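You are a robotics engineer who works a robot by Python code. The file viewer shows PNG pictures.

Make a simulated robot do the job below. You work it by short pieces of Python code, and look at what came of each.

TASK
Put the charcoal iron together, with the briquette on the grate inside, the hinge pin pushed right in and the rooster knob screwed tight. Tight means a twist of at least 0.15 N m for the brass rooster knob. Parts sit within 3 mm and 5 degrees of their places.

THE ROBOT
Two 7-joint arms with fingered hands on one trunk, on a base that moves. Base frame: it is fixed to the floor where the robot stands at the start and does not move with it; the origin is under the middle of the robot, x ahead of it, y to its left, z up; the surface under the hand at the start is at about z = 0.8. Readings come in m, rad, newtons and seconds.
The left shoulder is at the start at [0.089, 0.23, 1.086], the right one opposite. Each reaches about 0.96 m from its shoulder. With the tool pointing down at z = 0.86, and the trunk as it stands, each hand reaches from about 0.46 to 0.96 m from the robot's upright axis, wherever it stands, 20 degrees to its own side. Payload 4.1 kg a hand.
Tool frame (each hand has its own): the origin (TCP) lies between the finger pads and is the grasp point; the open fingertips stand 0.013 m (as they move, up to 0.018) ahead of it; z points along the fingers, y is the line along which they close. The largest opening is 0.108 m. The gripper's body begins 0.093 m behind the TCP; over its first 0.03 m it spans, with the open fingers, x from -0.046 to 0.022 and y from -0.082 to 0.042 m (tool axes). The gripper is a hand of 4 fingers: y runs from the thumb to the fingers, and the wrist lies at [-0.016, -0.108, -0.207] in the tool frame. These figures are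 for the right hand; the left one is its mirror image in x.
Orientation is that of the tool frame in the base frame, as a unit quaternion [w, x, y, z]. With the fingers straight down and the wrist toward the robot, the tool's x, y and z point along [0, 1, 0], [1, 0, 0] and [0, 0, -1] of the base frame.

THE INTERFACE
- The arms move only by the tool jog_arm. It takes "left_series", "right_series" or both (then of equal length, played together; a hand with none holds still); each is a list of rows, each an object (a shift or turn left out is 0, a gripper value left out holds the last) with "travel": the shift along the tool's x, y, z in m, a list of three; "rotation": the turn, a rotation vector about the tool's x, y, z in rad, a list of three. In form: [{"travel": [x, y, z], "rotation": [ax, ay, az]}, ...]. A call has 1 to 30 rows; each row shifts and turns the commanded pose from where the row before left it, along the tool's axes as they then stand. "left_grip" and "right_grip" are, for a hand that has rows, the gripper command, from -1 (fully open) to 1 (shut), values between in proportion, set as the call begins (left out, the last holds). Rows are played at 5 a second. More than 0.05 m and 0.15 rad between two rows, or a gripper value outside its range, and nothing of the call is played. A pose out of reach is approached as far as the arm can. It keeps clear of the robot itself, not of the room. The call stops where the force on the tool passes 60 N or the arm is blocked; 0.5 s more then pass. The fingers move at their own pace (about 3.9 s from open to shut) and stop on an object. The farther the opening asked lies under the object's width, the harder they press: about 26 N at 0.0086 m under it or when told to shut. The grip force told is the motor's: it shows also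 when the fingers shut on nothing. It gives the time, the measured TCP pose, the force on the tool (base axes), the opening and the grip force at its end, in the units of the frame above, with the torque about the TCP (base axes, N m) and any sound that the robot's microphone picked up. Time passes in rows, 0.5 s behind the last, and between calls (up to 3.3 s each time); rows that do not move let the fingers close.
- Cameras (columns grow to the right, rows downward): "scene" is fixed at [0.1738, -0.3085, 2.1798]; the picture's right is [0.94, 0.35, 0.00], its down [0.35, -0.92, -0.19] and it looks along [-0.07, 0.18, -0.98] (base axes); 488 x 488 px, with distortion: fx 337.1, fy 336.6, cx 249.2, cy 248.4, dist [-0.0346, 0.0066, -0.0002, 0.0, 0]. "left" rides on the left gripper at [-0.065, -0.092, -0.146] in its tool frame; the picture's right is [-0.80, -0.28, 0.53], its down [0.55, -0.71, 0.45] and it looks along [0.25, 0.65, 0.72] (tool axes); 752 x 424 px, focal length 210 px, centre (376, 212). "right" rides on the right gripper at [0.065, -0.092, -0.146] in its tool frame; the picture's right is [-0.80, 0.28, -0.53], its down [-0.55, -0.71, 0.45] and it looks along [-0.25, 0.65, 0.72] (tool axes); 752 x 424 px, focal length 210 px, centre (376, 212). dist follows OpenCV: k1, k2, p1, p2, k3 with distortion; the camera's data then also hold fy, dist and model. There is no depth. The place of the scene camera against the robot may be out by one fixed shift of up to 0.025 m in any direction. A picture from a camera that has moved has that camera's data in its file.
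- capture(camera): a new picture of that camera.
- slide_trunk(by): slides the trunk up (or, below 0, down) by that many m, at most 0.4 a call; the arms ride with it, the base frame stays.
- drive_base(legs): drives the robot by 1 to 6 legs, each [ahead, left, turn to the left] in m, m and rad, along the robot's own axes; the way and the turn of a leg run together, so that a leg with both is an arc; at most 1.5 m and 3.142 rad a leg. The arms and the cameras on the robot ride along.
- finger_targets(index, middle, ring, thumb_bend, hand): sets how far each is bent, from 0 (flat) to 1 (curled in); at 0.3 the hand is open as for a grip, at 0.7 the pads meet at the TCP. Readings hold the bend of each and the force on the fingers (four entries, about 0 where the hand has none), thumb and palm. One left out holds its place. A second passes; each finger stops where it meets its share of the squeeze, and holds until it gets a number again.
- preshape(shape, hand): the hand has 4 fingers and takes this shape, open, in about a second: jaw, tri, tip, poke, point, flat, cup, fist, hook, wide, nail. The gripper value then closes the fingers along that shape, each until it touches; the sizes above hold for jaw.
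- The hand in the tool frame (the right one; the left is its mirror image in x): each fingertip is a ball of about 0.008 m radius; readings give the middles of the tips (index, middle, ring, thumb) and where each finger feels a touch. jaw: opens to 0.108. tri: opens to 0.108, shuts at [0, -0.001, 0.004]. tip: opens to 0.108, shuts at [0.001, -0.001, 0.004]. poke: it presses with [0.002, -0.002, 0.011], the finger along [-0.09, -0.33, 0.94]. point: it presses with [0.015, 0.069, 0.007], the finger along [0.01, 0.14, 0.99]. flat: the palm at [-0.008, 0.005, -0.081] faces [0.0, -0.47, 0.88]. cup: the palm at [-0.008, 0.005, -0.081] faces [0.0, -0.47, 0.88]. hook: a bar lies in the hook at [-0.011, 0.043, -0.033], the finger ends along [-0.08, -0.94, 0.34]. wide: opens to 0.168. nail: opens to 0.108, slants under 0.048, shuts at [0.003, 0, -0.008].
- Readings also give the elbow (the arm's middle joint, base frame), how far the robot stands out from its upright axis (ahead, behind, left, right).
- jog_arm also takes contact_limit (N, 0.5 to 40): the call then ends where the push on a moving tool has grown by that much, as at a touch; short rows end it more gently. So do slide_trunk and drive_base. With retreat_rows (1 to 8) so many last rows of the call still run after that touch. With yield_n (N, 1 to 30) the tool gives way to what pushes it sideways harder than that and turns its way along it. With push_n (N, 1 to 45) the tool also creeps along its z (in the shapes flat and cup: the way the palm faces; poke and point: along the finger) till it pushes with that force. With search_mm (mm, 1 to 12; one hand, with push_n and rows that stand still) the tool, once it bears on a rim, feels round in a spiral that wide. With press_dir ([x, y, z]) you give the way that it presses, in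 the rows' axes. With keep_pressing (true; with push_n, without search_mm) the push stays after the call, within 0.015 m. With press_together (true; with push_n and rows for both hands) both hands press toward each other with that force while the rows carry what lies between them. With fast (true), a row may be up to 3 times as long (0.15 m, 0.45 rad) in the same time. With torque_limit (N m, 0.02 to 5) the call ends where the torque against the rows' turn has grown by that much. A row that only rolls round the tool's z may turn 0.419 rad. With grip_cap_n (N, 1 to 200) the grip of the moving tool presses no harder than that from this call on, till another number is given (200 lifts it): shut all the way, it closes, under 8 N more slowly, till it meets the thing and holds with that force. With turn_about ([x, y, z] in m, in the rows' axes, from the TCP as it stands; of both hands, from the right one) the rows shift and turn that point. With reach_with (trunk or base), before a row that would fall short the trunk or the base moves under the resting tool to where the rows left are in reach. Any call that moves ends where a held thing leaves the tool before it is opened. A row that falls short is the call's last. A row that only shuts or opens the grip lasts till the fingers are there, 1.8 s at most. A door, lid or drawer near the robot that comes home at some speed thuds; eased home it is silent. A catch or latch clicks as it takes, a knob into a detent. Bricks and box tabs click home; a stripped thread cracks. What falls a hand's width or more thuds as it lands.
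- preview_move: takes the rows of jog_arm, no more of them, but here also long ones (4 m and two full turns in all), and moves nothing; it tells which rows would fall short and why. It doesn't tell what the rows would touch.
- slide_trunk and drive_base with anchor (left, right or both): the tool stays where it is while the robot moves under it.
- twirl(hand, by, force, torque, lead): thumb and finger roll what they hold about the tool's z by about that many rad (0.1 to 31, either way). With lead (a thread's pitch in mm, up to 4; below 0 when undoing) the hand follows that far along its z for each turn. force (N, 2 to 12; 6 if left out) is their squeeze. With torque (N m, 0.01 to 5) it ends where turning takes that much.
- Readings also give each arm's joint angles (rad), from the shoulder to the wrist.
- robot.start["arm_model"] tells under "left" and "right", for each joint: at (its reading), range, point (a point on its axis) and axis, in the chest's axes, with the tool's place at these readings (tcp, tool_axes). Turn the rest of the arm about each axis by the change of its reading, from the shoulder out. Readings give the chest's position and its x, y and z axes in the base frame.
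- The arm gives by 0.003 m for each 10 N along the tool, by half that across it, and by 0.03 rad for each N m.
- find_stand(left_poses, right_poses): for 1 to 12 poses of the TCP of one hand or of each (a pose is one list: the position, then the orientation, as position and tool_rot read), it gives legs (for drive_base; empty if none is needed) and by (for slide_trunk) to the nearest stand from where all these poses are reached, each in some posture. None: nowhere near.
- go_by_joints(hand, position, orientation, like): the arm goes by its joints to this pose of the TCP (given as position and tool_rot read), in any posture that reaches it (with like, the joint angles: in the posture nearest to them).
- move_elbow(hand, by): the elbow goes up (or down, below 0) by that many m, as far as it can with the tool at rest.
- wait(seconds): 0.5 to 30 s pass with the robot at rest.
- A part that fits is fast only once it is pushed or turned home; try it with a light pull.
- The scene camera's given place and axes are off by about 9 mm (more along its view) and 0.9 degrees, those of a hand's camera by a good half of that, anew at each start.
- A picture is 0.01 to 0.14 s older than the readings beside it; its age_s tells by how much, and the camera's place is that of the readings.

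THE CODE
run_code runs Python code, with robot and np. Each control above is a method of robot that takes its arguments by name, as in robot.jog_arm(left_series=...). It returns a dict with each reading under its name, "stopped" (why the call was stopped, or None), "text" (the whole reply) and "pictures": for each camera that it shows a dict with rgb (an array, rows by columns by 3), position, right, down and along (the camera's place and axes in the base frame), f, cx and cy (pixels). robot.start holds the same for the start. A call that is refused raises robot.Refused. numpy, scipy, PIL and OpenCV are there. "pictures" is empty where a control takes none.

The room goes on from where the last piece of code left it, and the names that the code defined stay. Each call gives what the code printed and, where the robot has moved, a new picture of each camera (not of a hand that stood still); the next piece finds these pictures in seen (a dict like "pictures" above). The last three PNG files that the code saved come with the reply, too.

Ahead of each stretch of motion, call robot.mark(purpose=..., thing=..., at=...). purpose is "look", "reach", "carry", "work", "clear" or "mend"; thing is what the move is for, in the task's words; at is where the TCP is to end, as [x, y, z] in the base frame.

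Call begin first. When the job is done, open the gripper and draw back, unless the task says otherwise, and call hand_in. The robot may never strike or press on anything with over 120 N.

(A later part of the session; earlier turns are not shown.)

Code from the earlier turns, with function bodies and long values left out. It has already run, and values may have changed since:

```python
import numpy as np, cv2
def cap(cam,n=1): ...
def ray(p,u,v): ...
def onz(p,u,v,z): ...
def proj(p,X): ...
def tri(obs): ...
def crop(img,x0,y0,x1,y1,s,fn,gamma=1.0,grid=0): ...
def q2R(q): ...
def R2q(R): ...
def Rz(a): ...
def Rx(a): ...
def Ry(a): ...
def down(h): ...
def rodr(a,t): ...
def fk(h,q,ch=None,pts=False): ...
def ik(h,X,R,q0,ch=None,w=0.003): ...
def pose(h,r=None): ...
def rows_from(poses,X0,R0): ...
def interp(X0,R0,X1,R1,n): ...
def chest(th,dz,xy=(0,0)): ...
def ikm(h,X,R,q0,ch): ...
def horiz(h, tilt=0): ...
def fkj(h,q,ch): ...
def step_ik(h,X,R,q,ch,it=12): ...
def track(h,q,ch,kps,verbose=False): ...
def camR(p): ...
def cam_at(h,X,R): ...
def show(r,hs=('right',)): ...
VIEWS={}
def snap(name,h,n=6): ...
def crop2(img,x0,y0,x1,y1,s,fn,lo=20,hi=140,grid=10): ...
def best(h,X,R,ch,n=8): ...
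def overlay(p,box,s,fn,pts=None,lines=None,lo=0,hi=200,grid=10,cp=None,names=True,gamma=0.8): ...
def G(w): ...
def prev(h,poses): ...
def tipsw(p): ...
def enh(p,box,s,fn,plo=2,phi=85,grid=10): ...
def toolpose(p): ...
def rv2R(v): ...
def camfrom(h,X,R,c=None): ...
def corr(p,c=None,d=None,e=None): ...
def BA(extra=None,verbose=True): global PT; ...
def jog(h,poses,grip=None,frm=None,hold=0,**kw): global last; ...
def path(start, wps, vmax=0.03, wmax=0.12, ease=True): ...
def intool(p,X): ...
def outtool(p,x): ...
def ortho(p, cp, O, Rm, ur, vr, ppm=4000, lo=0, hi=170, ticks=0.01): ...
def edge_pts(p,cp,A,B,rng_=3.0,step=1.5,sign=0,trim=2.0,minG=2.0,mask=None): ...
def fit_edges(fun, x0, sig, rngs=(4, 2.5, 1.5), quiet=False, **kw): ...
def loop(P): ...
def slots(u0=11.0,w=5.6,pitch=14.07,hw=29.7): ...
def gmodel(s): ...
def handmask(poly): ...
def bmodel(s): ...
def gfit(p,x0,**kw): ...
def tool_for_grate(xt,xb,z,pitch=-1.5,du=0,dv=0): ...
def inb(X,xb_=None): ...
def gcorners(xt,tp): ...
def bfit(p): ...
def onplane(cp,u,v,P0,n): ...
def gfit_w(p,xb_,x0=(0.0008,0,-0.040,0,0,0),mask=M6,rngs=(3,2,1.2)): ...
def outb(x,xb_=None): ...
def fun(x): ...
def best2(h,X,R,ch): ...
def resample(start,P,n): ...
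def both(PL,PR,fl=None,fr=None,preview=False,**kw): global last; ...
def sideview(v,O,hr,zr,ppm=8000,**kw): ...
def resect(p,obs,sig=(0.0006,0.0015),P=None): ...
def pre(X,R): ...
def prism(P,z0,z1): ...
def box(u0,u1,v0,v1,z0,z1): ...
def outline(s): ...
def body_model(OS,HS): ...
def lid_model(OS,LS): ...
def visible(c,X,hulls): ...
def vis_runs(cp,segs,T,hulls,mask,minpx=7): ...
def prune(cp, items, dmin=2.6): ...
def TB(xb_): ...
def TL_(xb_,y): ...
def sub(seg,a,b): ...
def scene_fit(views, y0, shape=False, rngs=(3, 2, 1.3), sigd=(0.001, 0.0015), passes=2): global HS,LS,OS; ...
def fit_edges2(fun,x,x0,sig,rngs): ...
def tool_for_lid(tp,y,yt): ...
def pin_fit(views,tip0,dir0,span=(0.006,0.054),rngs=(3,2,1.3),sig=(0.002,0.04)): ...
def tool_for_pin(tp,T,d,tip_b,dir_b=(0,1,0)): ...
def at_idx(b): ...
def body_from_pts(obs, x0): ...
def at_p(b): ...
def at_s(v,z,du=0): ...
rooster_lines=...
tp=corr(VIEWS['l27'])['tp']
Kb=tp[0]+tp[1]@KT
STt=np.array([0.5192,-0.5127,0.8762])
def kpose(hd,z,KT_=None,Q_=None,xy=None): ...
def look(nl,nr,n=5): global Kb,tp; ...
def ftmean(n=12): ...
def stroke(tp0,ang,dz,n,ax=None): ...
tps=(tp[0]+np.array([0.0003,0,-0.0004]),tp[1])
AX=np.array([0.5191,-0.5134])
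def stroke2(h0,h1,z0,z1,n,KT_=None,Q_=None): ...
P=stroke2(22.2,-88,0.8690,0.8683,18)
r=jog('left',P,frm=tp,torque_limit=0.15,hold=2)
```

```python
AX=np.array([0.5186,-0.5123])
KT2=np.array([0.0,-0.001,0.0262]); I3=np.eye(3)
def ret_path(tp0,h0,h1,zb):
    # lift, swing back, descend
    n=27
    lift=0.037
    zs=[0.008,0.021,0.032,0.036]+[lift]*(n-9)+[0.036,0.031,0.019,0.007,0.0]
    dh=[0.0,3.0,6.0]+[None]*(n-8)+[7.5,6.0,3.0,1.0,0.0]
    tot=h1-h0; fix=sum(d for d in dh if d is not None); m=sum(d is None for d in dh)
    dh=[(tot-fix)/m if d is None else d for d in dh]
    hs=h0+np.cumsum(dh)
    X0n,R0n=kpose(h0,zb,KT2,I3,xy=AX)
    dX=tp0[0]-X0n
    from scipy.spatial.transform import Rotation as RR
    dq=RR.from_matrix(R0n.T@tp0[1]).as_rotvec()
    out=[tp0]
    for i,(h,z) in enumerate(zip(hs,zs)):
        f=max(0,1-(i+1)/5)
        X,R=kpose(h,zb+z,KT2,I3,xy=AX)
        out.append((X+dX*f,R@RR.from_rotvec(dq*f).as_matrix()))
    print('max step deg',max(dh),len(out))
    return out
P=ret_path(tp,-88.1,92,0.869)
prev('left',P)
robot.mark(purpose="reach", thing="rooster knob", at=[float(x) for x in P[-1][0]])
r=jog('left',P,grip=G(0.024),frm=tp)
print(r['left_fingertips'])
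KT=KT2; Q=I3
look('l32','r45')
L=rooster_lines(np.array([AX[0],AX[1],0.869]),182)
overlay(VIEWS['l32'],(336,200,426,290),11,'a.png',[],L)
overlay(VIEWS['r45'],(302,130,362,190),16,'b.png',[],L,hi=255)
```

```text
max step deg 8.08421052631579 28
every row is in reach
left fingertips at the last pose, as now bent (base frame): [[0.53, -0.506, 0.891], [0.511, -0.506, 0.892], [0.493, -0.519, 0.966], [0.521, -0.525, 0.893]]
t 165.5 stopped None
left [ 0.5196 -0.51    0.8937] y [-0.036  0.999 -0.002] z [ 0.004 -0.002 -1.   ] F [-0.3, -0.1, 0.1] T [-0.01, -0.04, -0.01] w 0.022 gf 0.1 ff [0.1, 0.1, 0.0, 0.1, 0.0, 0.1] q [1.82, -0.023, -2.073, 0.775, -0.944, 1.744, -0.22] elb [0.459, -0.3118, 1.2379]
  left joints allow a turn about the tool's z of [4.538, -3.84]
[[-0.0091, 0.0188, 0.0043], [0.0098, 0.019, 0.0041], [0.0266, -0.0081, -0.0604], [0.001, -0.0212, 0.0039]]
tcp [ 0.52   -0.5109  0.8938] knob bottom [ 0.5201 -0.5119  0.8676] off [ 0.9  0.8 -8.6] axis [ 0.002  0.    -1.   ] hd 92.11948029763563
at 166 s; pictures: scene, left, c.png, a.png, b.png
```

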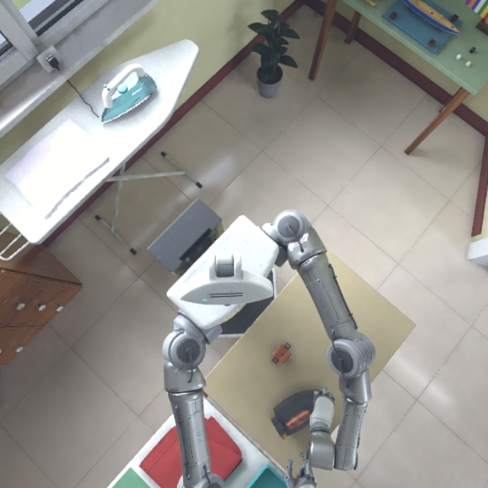

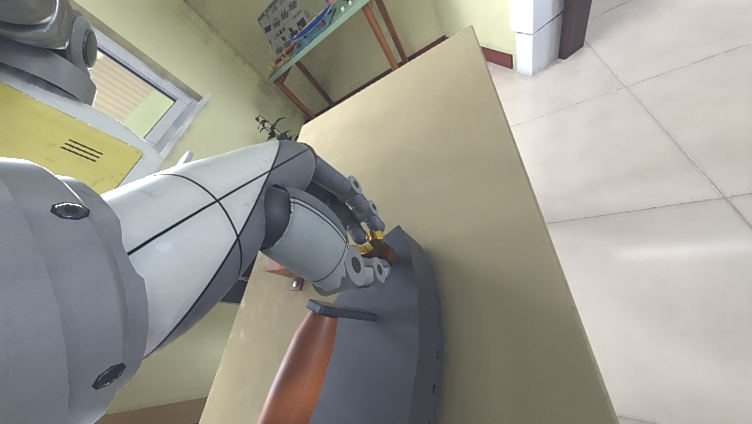

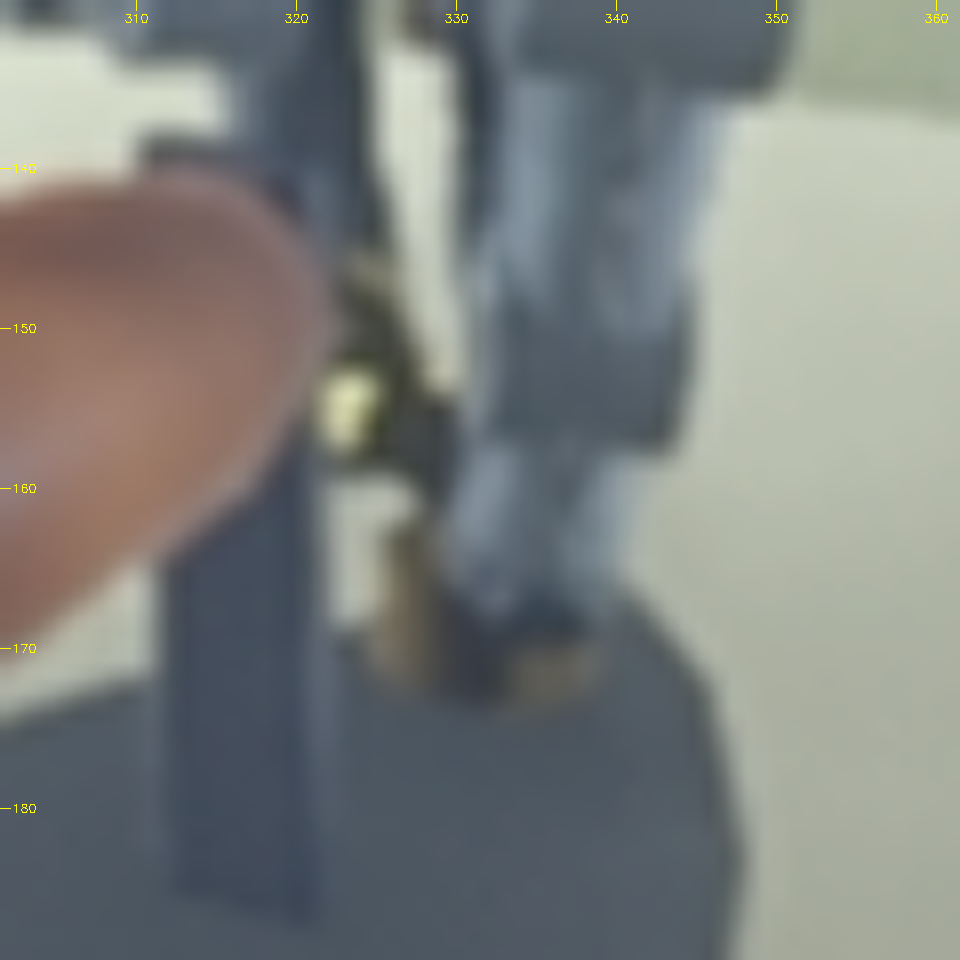

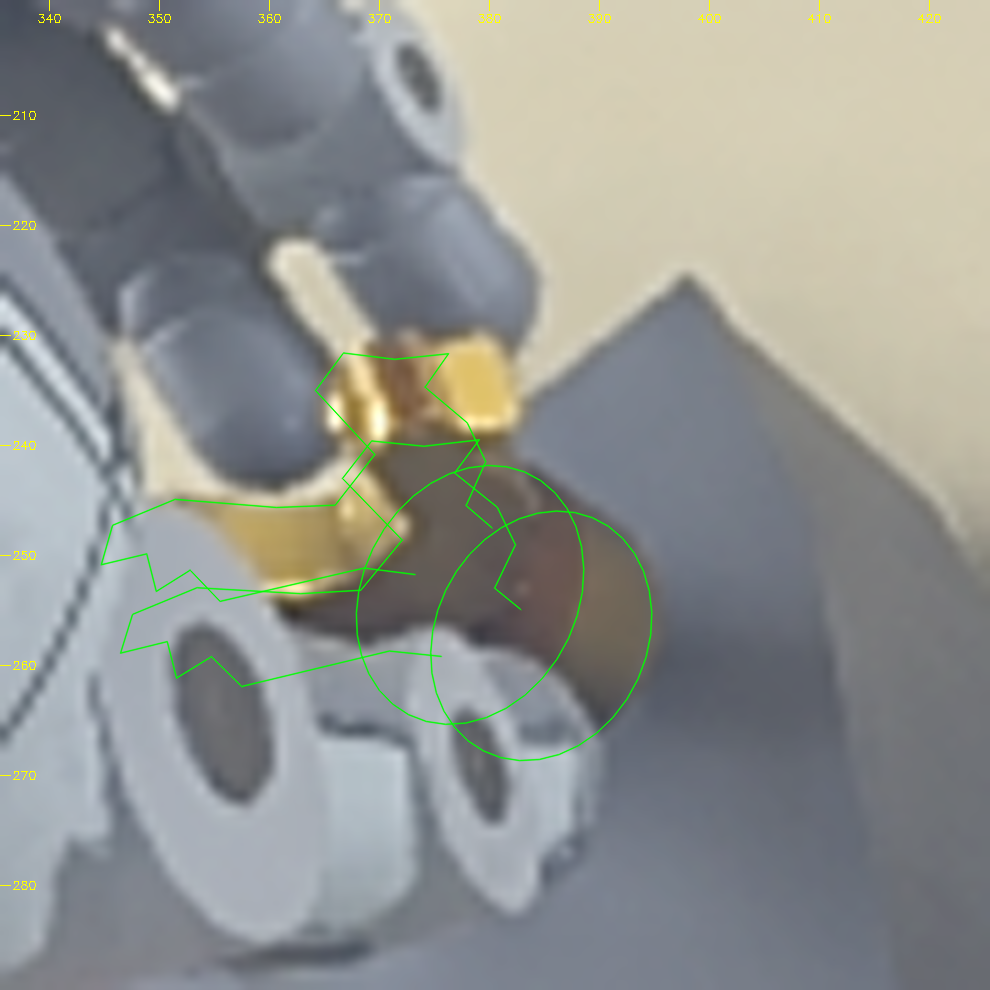

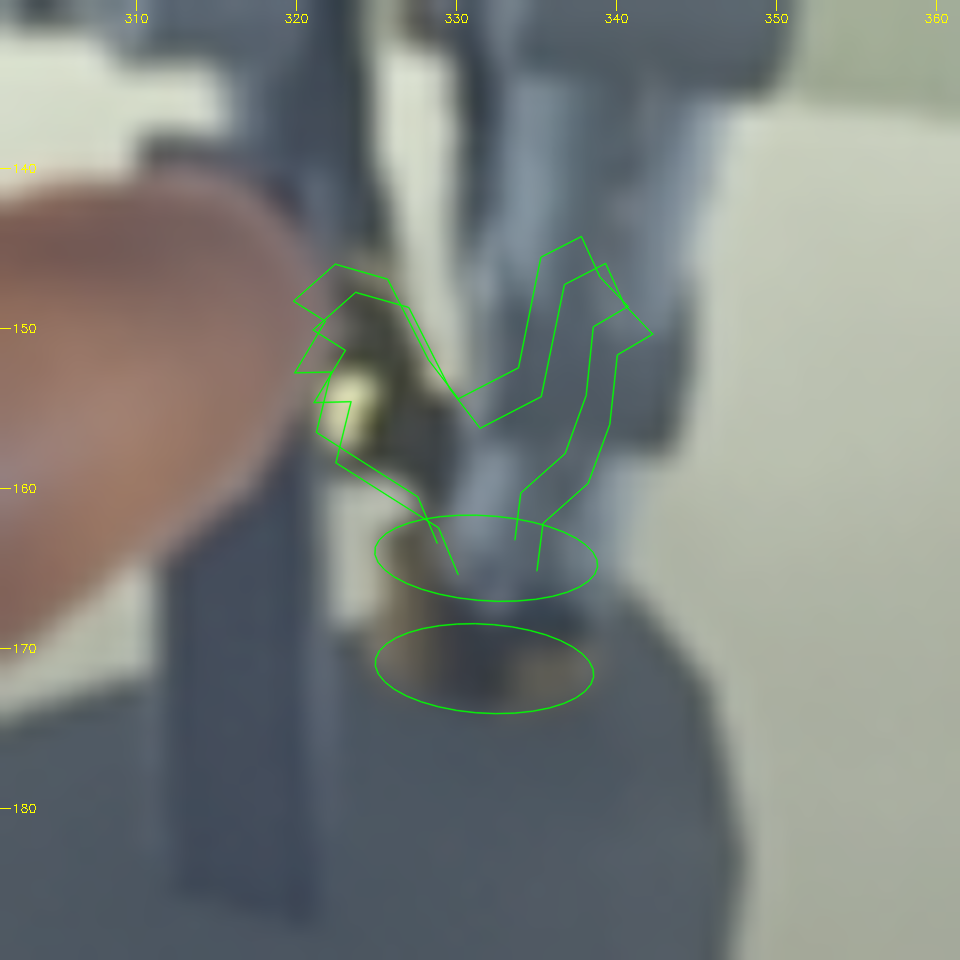

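```python
AX=np.array([0.5189,-0.5122])
robot.mark(purpose="work", thing="rooster knob", at=[float(x) for x in kpose(-88,0.868,xy=AX)[0]])
r=jog('left',[kpose(92,0.8692,xy=AX)],grip=1.0,frm=tp,hold=6,grip_cap_n=24)
print(r['left_fingertips'])
look('l33','r46',4)
```

```text
t 167.4 stopped None
left [ 0.5185 -0.5114  0.8958] y [-0.036  0.999 -0.   ] z [ 0.006  0.    -1.   ] F [0.9, -1.7, -0.7] T [0.03, -0.1, -0.02] w 0.0025 gf 24.0 ff [12.0, 8.4, 0.1, 0.0, 22.0, 0.0] q [1.813, -0.016, -2.037, 0.773, -0.979, 1.763, -0.211] elb [0.4602, -0.3112, 1.2388]
  left_mean force [0.04, -0.37, 0.37]
  left_touch [[-0.0079, 0.004, 0.0043], [0.0097, 0.0032, 0.0031], None, [-0.0016, -0.0041, 0.0026]]
  right_mean force [0.09, -0.05, 0.15]
  left joints allow a turn about the tool's z of [4.014, -3.84]
[[-0.008, 0.0089, 0.004], [0.01, 0.0088, 0.0027], [0.0265, -0.0072, -0.0668], [-0.0008, -0.0087, 0.0031]]
tcp [ 0.5189 -0.512   0.8952] knob bottom [ 0.5191 -0.513   0.869 ] off [-0.1 -0.3 -7.2] axis [ 0.004  0.002 -1.   ] hd 92.04689652156958
at 167 s; pictures: scene, left, a.png, b.png, c.png
```

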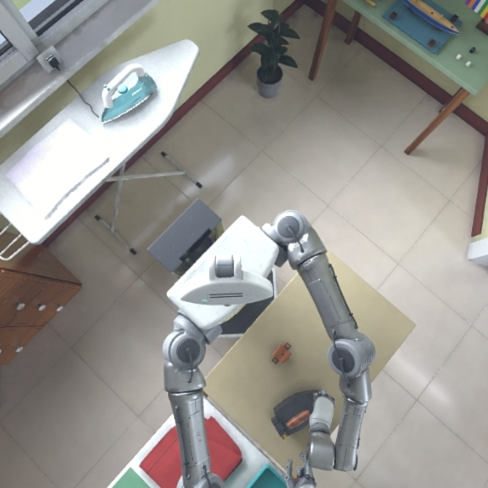

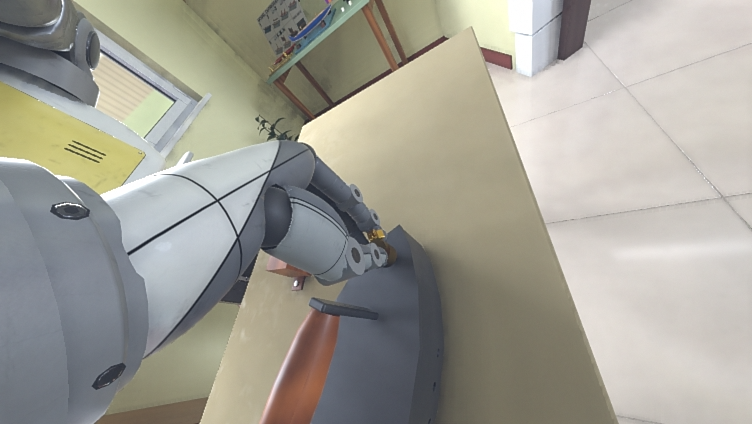

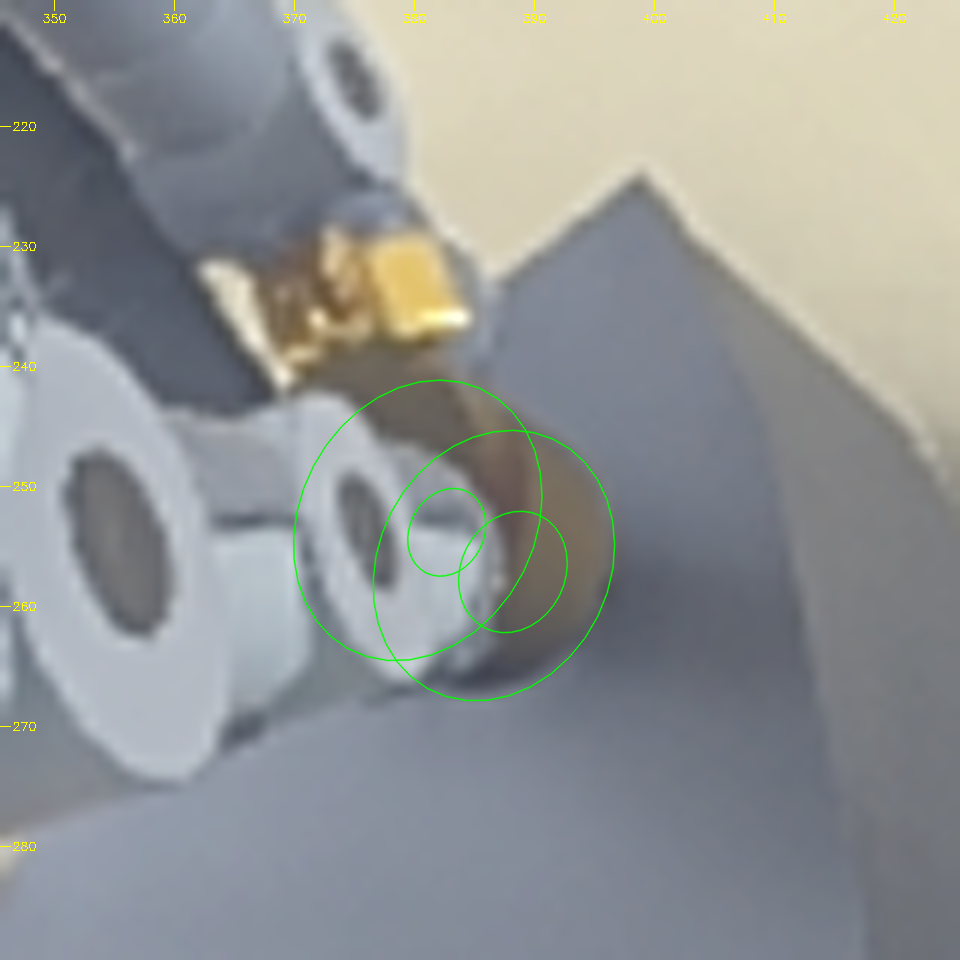

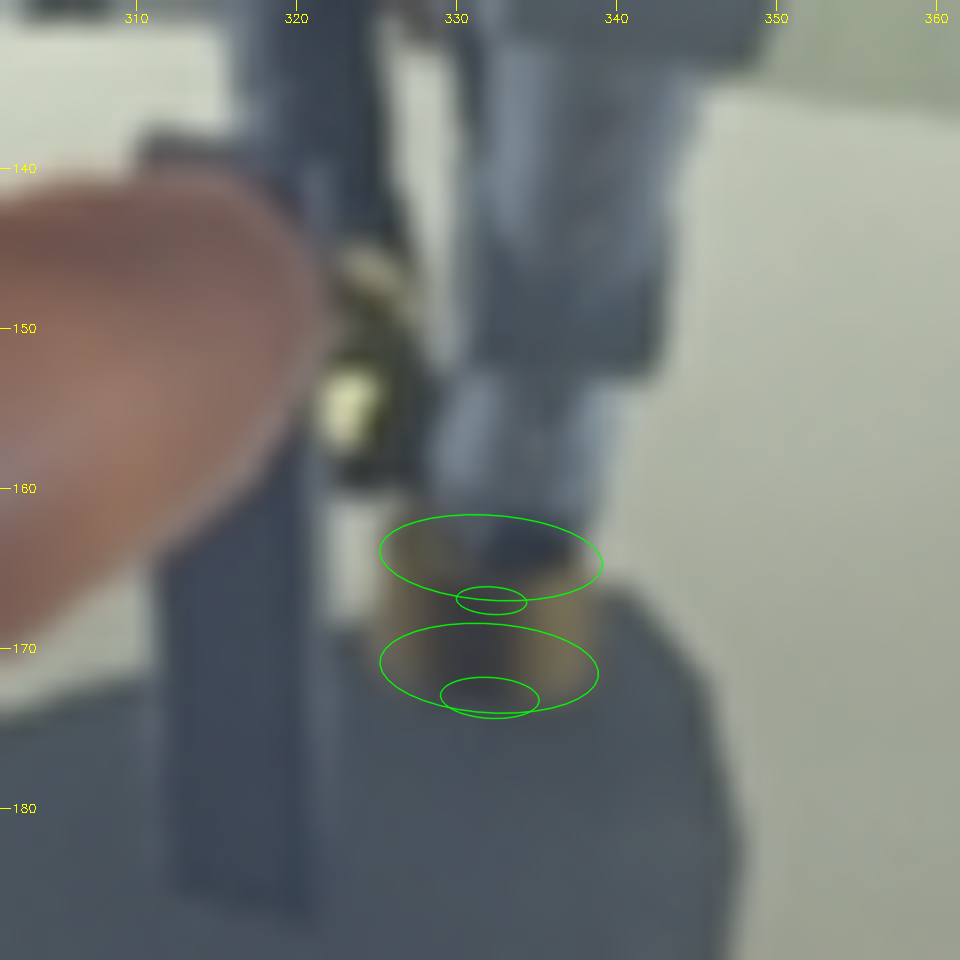

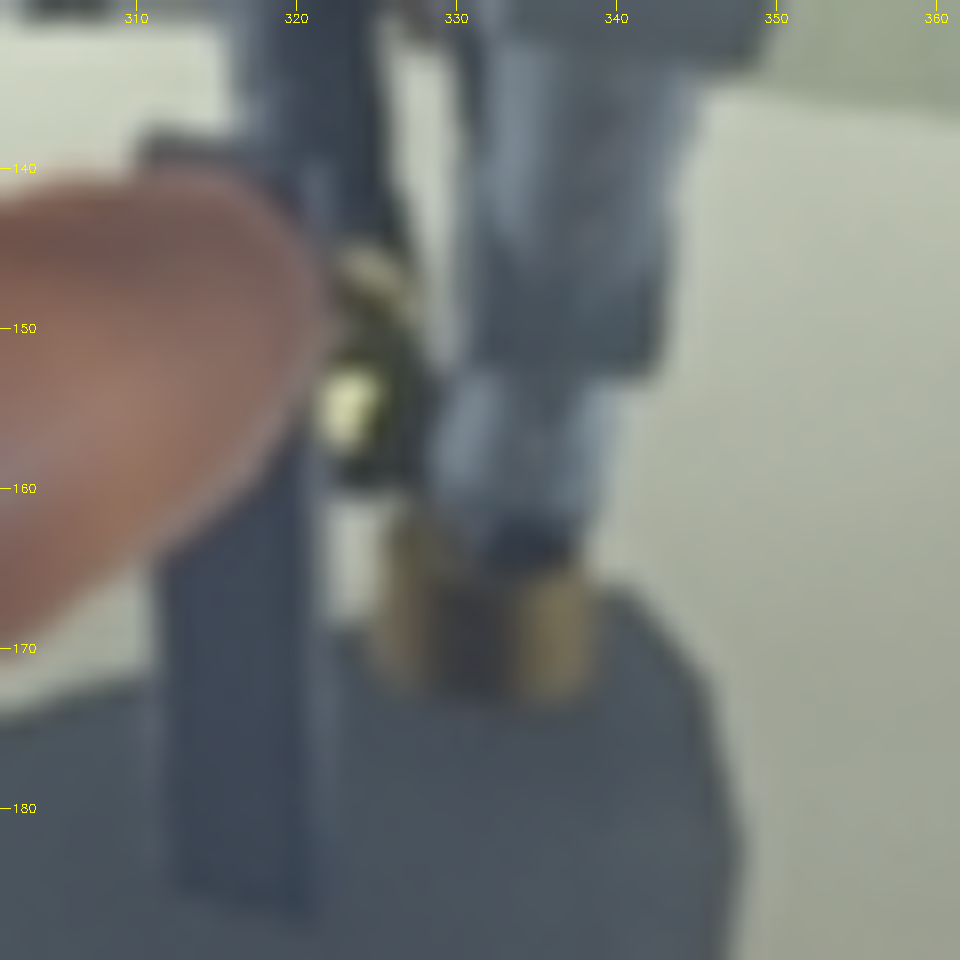

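```python
AX=np.array([0.5187,-0.5122])
P=stroke(tp,-180,-0.0014,28,ax=AX)
r=jog('left',P,frm=tp,torque_limit=0.13,hold=2)
print(r['left_fingertips'])
print([l for l in r['text'].split('\n') if not l.startswith(('left_','right_','chest','trunk','robot','stands'))])
look('l34','r47',4)
```

```text
t 173.9 stopped None
left [ 0.52   -0.5113  0.8952] y [ 0.03  -1.     0.004] z [-0.012 -0.004 -1.   ] F [-0.8, -1.3, 2.1] T [-0.01, 0.01, 0.0] w 0.0025 gf 24.1 ff [13.4, 9.9, 0.0, 0.0, 22.1, 0.0] q [2.182, 0.23, -2.435, 1.569, -2.044, -0.213, -1.82] elb [0.4571, -0.2508, 1.3905]
  left_mean force [0.48, -1.36, 2.08]
  left_touch [[-0.0104, 0.0044, 0.0046], [0.0118, 0.0045, 0.0047], None, [-0.0009, -0.004, 0.0031]]
  right_mean force [0.02, -0.27, 0.01]
  left joints allow a turn about the tool's z of [1.396, -6.283]
[[-0.0096, 0.0087, 0.0036], [0.0117, 0.0084, 0.0038], [0.0274, -0.0043, -0.0711], [-0.0008, -0.0087, 0.0031]]
['time_s: 173.9', "left joints allow a turn about the tool's z of: [1.396, -6.283]"]
tcp [ 0.5188 -0.5122  0.8945] knob bottom [ 0.5185 -0.5114  0.8683] off [-0.7  1.3 -7.9] axis [-0.011 -0.005 -1.   ] hd -88.29048045803125
at 174 s; pictures: scene, left, a.png, b.png, c.png
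```

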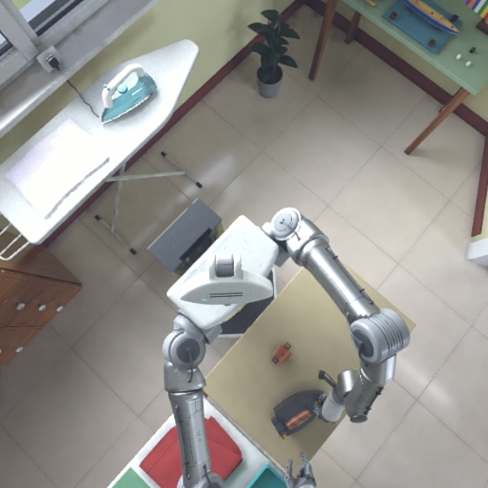

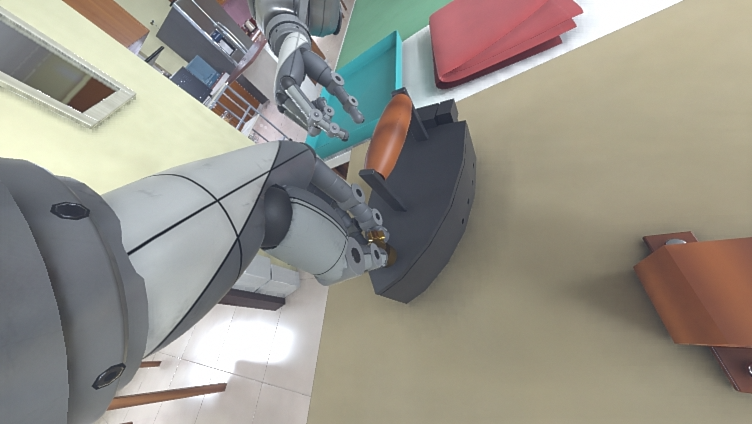

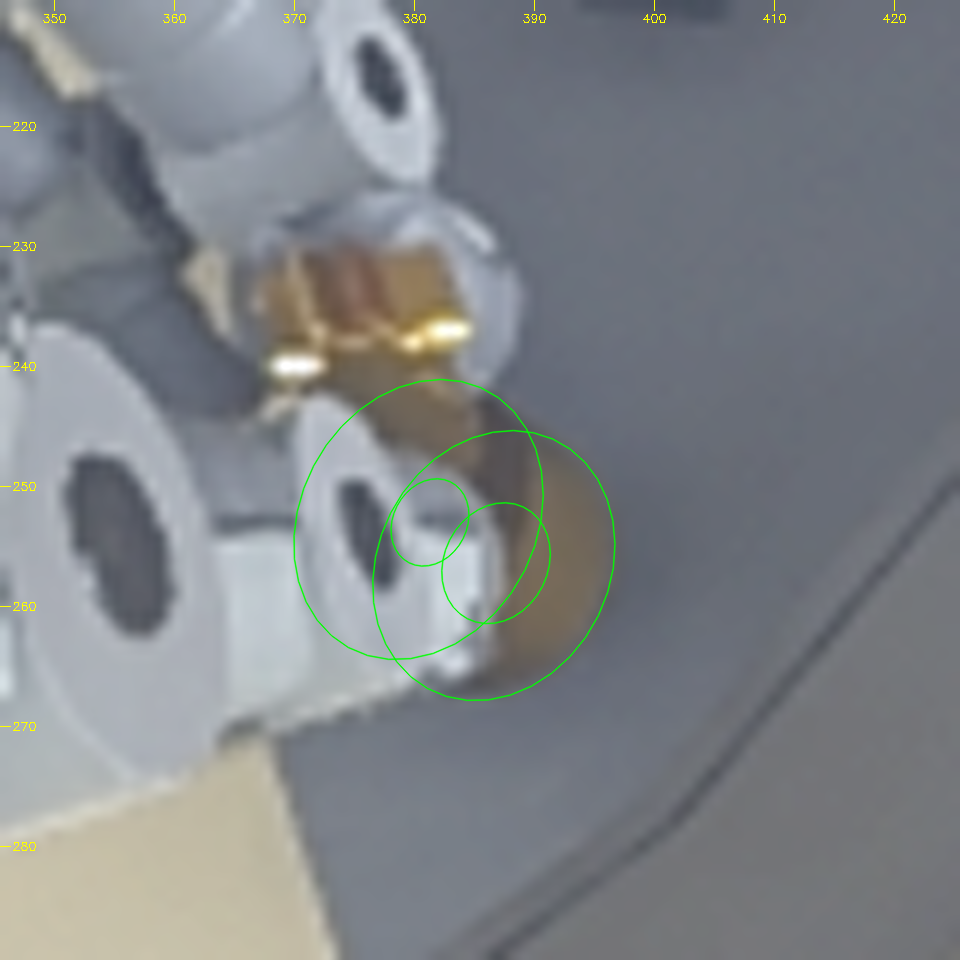

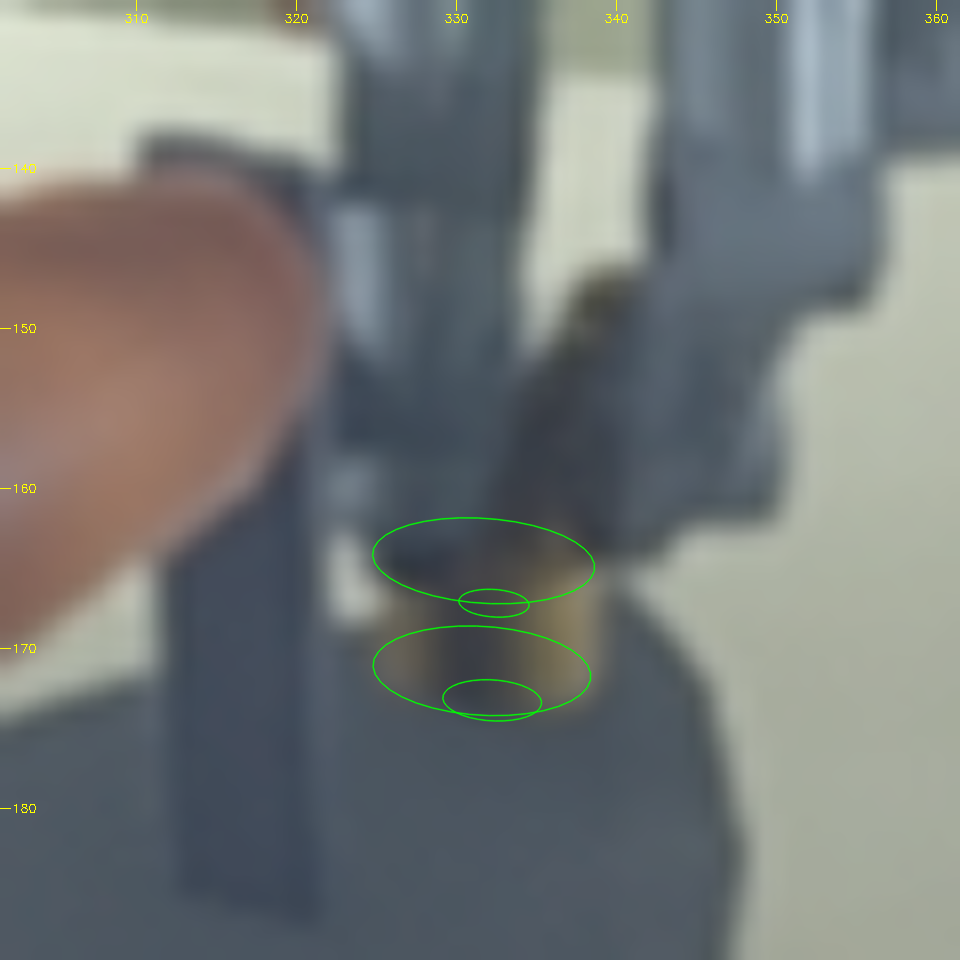

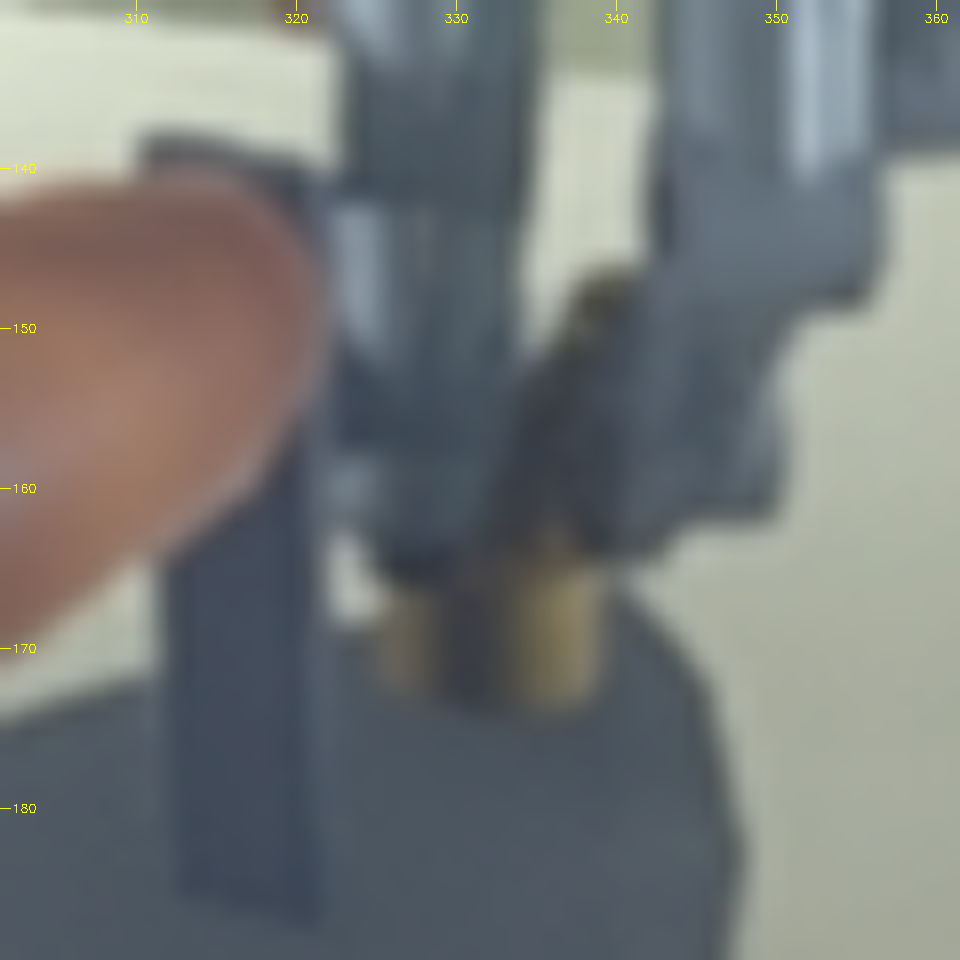

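```python
cnt=[35]
def tpose(n=4):
    nm='l%d'%cnt[0]; cnt[0]+=1
    snap(nm,'left',n)
    return corr(VIEWS[nm])['tp']
def hdg(R): return np.degrees(np.arctan2(R[1,1],R[0,1]))
def extra(r): return [l for l in r['text'].split('\n') if not l.startswith(('left_','right_','chest','trunk','robot','stands','time_s','left joints'))]
def cycle(zb,tl=0.13):
    global tp,r
    P=ret_path(tp,hdg(tp[1]),92,zb+0.001)
    robot.mark(purpose="reach", thing="rooster knob", at=[float(x) for x in P[-1][0]])
    r=jog('left',P,grip=G(0.024),frm=tp); print(extra(r))
    tp=tpose()
    err=tp[0]-kpose(92,zb,xy=AX)[0]; print('err',np.round(err*1000,1))
    if r['stopped'] or max(r['left_finger forces'])>1 or np.linalg.norm(err)>0.005: print('ABORT'); return False
    robot.mark(purpose="work", thing="rooster knob", at=[float(x) for x in kpose(-88,zb-0.001,xy=AX)[0]])
    r=jog('left',[kpose(92,zb,xy=AX)],grip=1.0,frm=tp,hold=5); print(r['left_fingertips'])
    tp=tpose()
    ff=r['left_finger forces']
    if r['stopped'] or min(ff[0],ff[1])<3 or np.linalg.norm(r['left_mean force'])>5: print('ABORT'); return False
    P=stroke(tp,-180,-0.0012,28,ax=AX)
    r=jog('left',P,frm=tp,torque_limit=tl,hold=2); print(r['left_fingertips'],extra(r))
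    tp=tpose()
    return r['stopped'] is None
KT2=np.array([0.0,-0.0007,0.0262]); KT=KT2
ok=cycle(0.8684)
print(ok)
look('l50','r48',4)
```

```text
max step deg 8.094235813580593 28
t 181.0 stopped None
left [ 0.5189 -0.5107  0.895 ] y [-0.03   1.     0.002] z [ 0.002  0.002 -1.   ] F [0.0, 0.8, -0.4] T [-0.01, 0.0, 0.0] w 0.0262 gf 0.1 ff [0.0, 0.0, 0.0, 0.0, 0.0, 0.0] q [1.845, -0.023, -2.11, 0.792, -0.902, 1.726, -0.23] elb [0.4576, -0.3137, 1.2429]
  left joints allow a turn about the tool's z of [4.538, -3.84]
[]
err [0.4 0.6 0.3]
t 182.7 stopped None
left [ 0.5192 -0.5106  0.8948] y [-0.038  0.999  0.002] z [ 0.002  0.002 -1.   ] F [1.0, -0.1, 0.1] T [0.02, -0.04, -0.02] w 0.0032 gf 24.0 ff [11.2, 8.9, 0.0, 0.0, 19.7, 0.0] q [1.826, -0.021, -2.079, 0.778, -0.935, 1.744, -0.218] elb [0.4584, -0.3136, 1.2385]
  left_mean force [-0.5, 0.3, 0.14]
  left_touch [[-0.0071, 0.0026, 0.0037], [0.0091, 0.0021, 0.0033], None, [-0.0003, -0.0052, 0.0031]]
  right_mean force [-0.27, 0.17, 0.23]
  left joints allow a turn about the tool's z of [4.538, -3.84]
[[-0.0078, 0.0079, 0.0044], [0.01, 0.0068, 0.0026], [0.0266, -0.0081, -0.0646], [-0.0008, -0.0105, 0.0029]]
t 189.2 stopped None
left [ 0.518  -0.5147  0.8939] y [ 0.04  -0.999  0.006] z [ 0.002 -0.006 -1.   ] F [1.8, 1.3, -0.1] T [-0.03, 0.02, 0.03] w 0.0028 gf 24.6 ff [11.4, 8.4, 0.0, 0.0, 20.4, 0.0] q [2.175, 0.237, -2.409, 1.574, -2.051, -0.173, -1.824] elb [0.4589, -0.2494, 1.3912]
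  left_mean force [1.03, 1.48, 0.03]
  left_touch [[-0.0068, 0.0034, 0.0032], [0.0076, -0.0002, 0.0027], None, [-0.0001, -0.0068, 0.0032]]
  right_mean force [-0.17, 0.19, -0.17]
  left joints allow a turn about the tool's z of [1.396, -6.283]
[[-0.0057, 0.0082, 0.0044], [0.0093, 0.0054, 0.0025], [0.0262, -0.0033, -0.0713], [-0.0011, -0.0122, 0.0024]] []
True
tcp [ 0.5175 -0.5149  0.8943] knob bottom [ 0.5175 -0.5144  0.8681] off [-1.7 -1.7 -8.1] axis [ 0.003 -0.008 -1.   ] hd -87.74164611622926
at 189 s; pictures: scene, left, a.png, b.png, c.png
```

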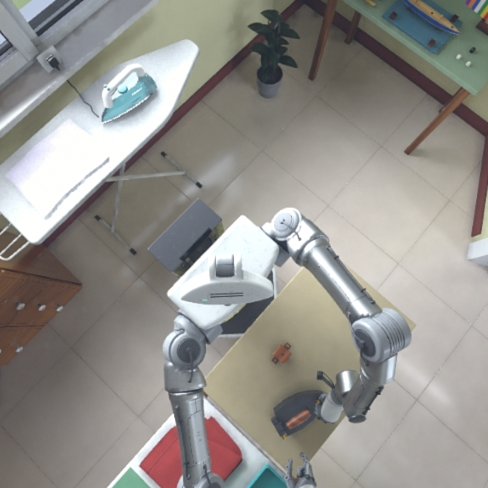

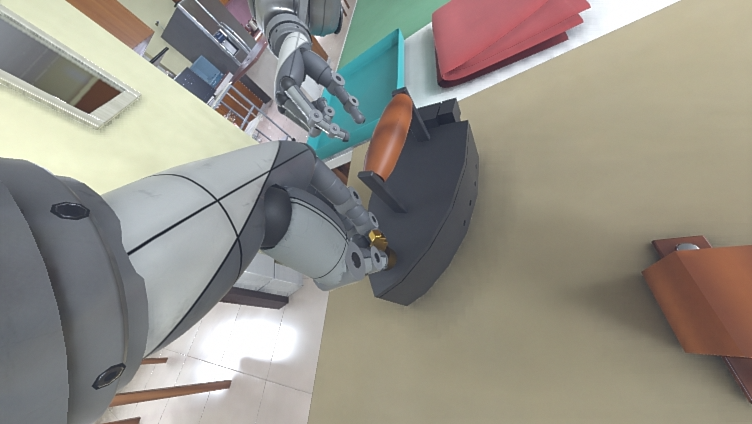

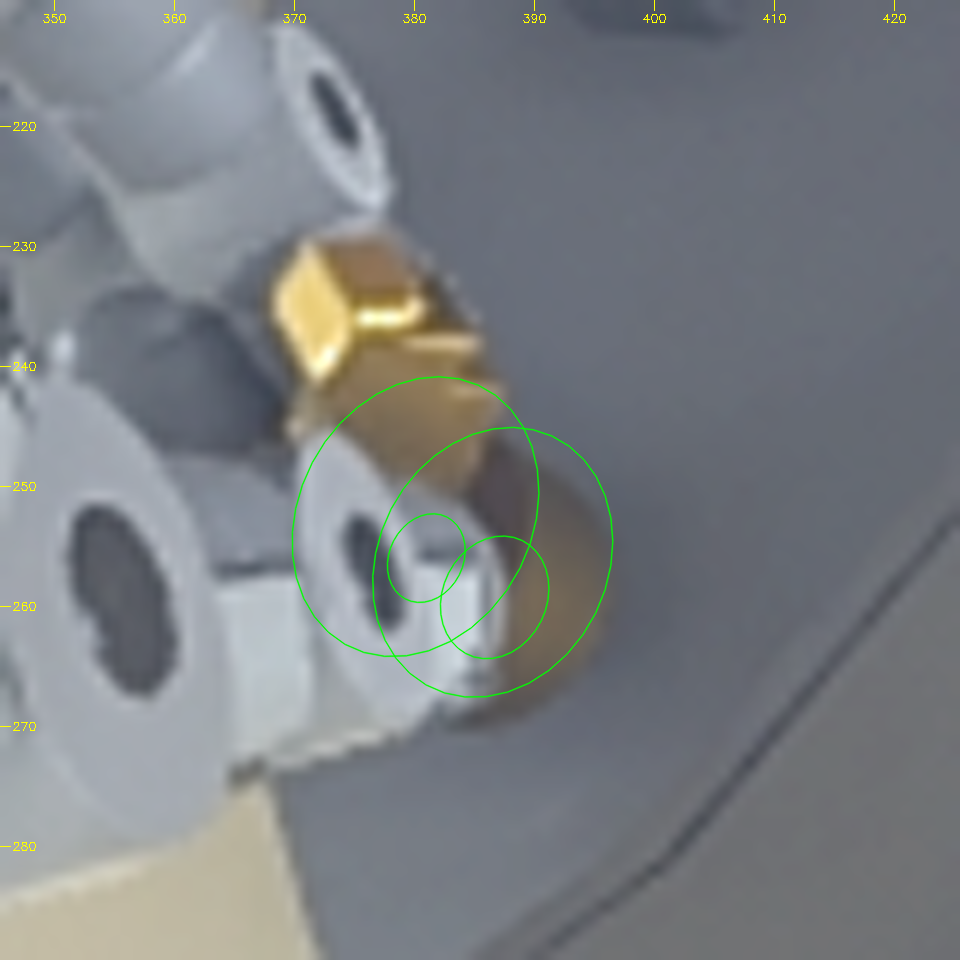

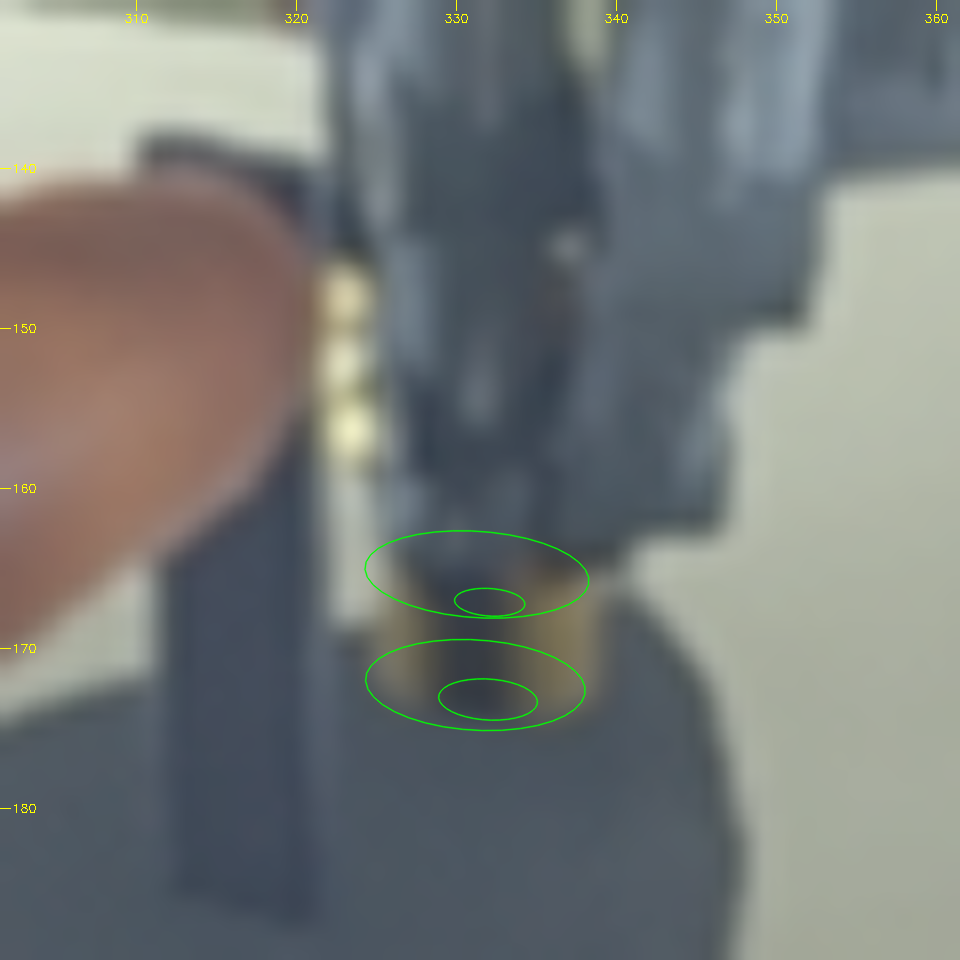

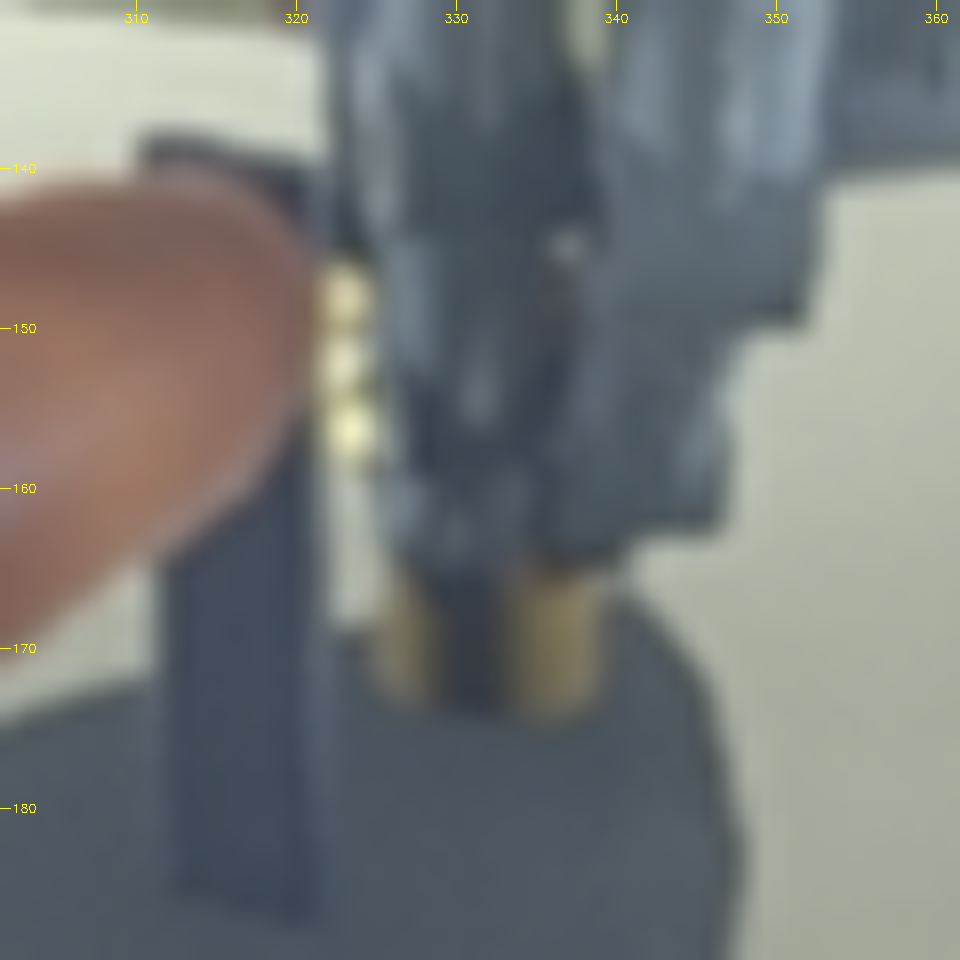

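```python
from scipy.spatial.transform import Rotation as RR
def ret_path(tp0,h0,h1,zb):
    tot=h1-h0
    n=int(np.ceil((tot-26.5)/8.3))+8
    lift=0.037
    zs=[0.008,0.021,0.032,0.036]+[lift]*(n-9)+[0.036,0.031,0.019,0.007,0.0]
    dh=[0.0,3.0,6.0]+[None]*(n-8)+[7.5,6.0,3.0,1.0,0.0]
    fix=sum(d for d in dh if d is not None); m=sum(d is None for d in dh)
    dh=[(tot-fix)/m if d is None else d for d in dh]
    hs=h0+np.cumsum(dh)
    X0n,R0n=kpose(h0,zb,KT2,I3,xy=AX)
    dX=tp0[0]-X0n
    dq=RR.from_matrix(R0n.T@tp0[1]).as_rotvec()
    out=[tp0]
    for i,(h,z) in enumerate(zip(hs,zs)):
        f=max(0,1-(i+1)/5)
        X,R=kpose(h,zb+z,KT2,I3,xy=AX)
        out.append((X+dX*f,R@RR.from_rotvec(dq*f).as_matrix()))
    print('max step deg',max(dh),len(out))
    return out
def lag(r):
    t=np.array(r['left_fingertips']); return -np.degrees(np.arctan2(t[1,1]-t[0,1],t[1,0]-t[0,0]))
def cycle(zb,h1=92,tl=0.13):
    global tp,r
    P=ret_path(tp,hdg(tp[1]),h1,zb+0.0007)
    robot.mark(purpose="reach", thing="rooster knob", at=[float(x) for x in P[-1][0]])
    r=jog('left',P,grip=G(0.024),frm=tp); print(extra(r))
    tp=tpose()
    err=tp[0]-kpose(h1,zb,xy=AX)[0]; print('err',np.round(err*1000,1))
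    if r['stopped'] or max(r['left_finger forces'])>1 or np.linalg.norm(err)>0.005: print('ABORT'); return False
    robot.mark(purpose="work", thing="rooster knob", at=[float(x) for x in kpose(-88,zb-0.001,xy=AX)[0]])
    r=jog('left',[kpose(h1,zb,xy=AX)],grip=1.0,frm=tp,hold=5,grip_cap_n=200); print(r['left_fingertips'],'lag',lag(r))
    tp=tpose()
    ff=r['left_finger forces']
    if r['stopped'] or min(ff[0],ff[1])<3 or np.linalg.norm(r['left_mean force'])>5: print('ABORT'); return False
    P=stroke(tp,-88-h1,-0.0012,28,ax=AX)
    r=jog('left',P,frm=tp,torque_limit=tl,hold=2); print(r['left_fingertips'],'lag',lag(r),extra(r))
    tp=tpose()
    return r['stopped'] is None
cnt[0]=51
ok=cycle(0.8680,102)
print(ok)
look('l60','r49',4)
```

```text
max step deg 8.162082305811463 29
t 196.4 stopped None
left [ 0.5172 -0.5135  0.8941] y [-0.205  0.979  0.009] z [-0.007  0.007 -1.   ] F [-0.4, 0.3, 0.0] T [0.03, 0.03, -0.01] w 0.0263 gf 0.1 ff [0.1, 0.0, 0.0, 0.1, 0.1, 0.0] q [1.789, -0.038, -2.087, 0.684, -0.859, 1.794, -0.131] elb [0.4595, -0.3134, 1.2257]
  left joints allow a turn about the tool's z of [4.189, -3.665]
[]
err [ 0.1 -2.4  0.3]
t 198.0 stopped None
left [ 0.5184 -0.5108  0.8936] y [-0.207  0.978 -0.006] z [-0.001 -0.006 -1.   ] F [1.7, -1.0, 1.4] T [0.01, -0.02, 0.0] w 0.0018 gf 25.8 ff [10.9, 10.5, 0.0, 0.0, 22.2, 0.0] q [1.789, -0.01, -2.059, 0.728, -0.881, 1.775, -0.103] elb [0.4669, -0.306, 1.2268]
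  left_mean force [0.27, 0.04, 0.21]
  left_touch [[-0.0088, 0.0019, 0.0045], [0.0111, 0.001, 0.0046], None, [0.0003, -0.0076, 0.0032]]
  right_mean force [-0.04, -0.09, -0.13]
  left joints allow a turn about the tool's z of [4.712, -3.665]
[[-0.0075, 0.0068, 0.0034], [0.0125, 0.0062, 0.0041], [0.0264, -0.008, -0.0632], [-0.0001, -0.0126, 0.0027]] lag 1.7183580016554567
t 204.5 stopped None
left [ 0.5189 -0.5139  0.8942] y [ 0.034 -0.999 -0.002] z [ 0.01   0.002 -1.   ] F [5.0, -2.6, 0.0] T [-0.07, -0.04, -0.01] w 0.0 gf 25.3 ff [11.7, 13.9, 0.0, 0.0, 23.3, 0.0] q [2.18, 0.236, -2.41, 1.581, -2.051, -0.168, -1.831] elb [0.4545, -0.2506, 1.3905]
  left_mean force [5.09, -1.66, -0.13]
  left_touch [[-0.0096, 0.0029, 0.0038], [0.0083, 0.002, 0.0053], None, [0.0, -0.0054, 0.0027]]
  right_mean force [0.11, -0.07, 0.21]
  left joints allow a turn about the tool's z of [1.222, -6.283]
[[-0.0095, 0.0079, 0.0036], [0.0082, 0.0056, 0.0045], [0.0271, -0.0041, -0.0714], [-0.0008, -0.0117, 0.0037]] lag 7.403728852788019 []
True
tcp [ 0.5183 -0.5142  0.8939] knob bottom [ 0.5186 -0.5134  0.8677] off [-0.6 -0.7 -8.5] axis [ 0.011  0.001 -1.   ] hd -88.11938072350907
at 204 s; pictures: scene, a.png, b.png, c.png
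```

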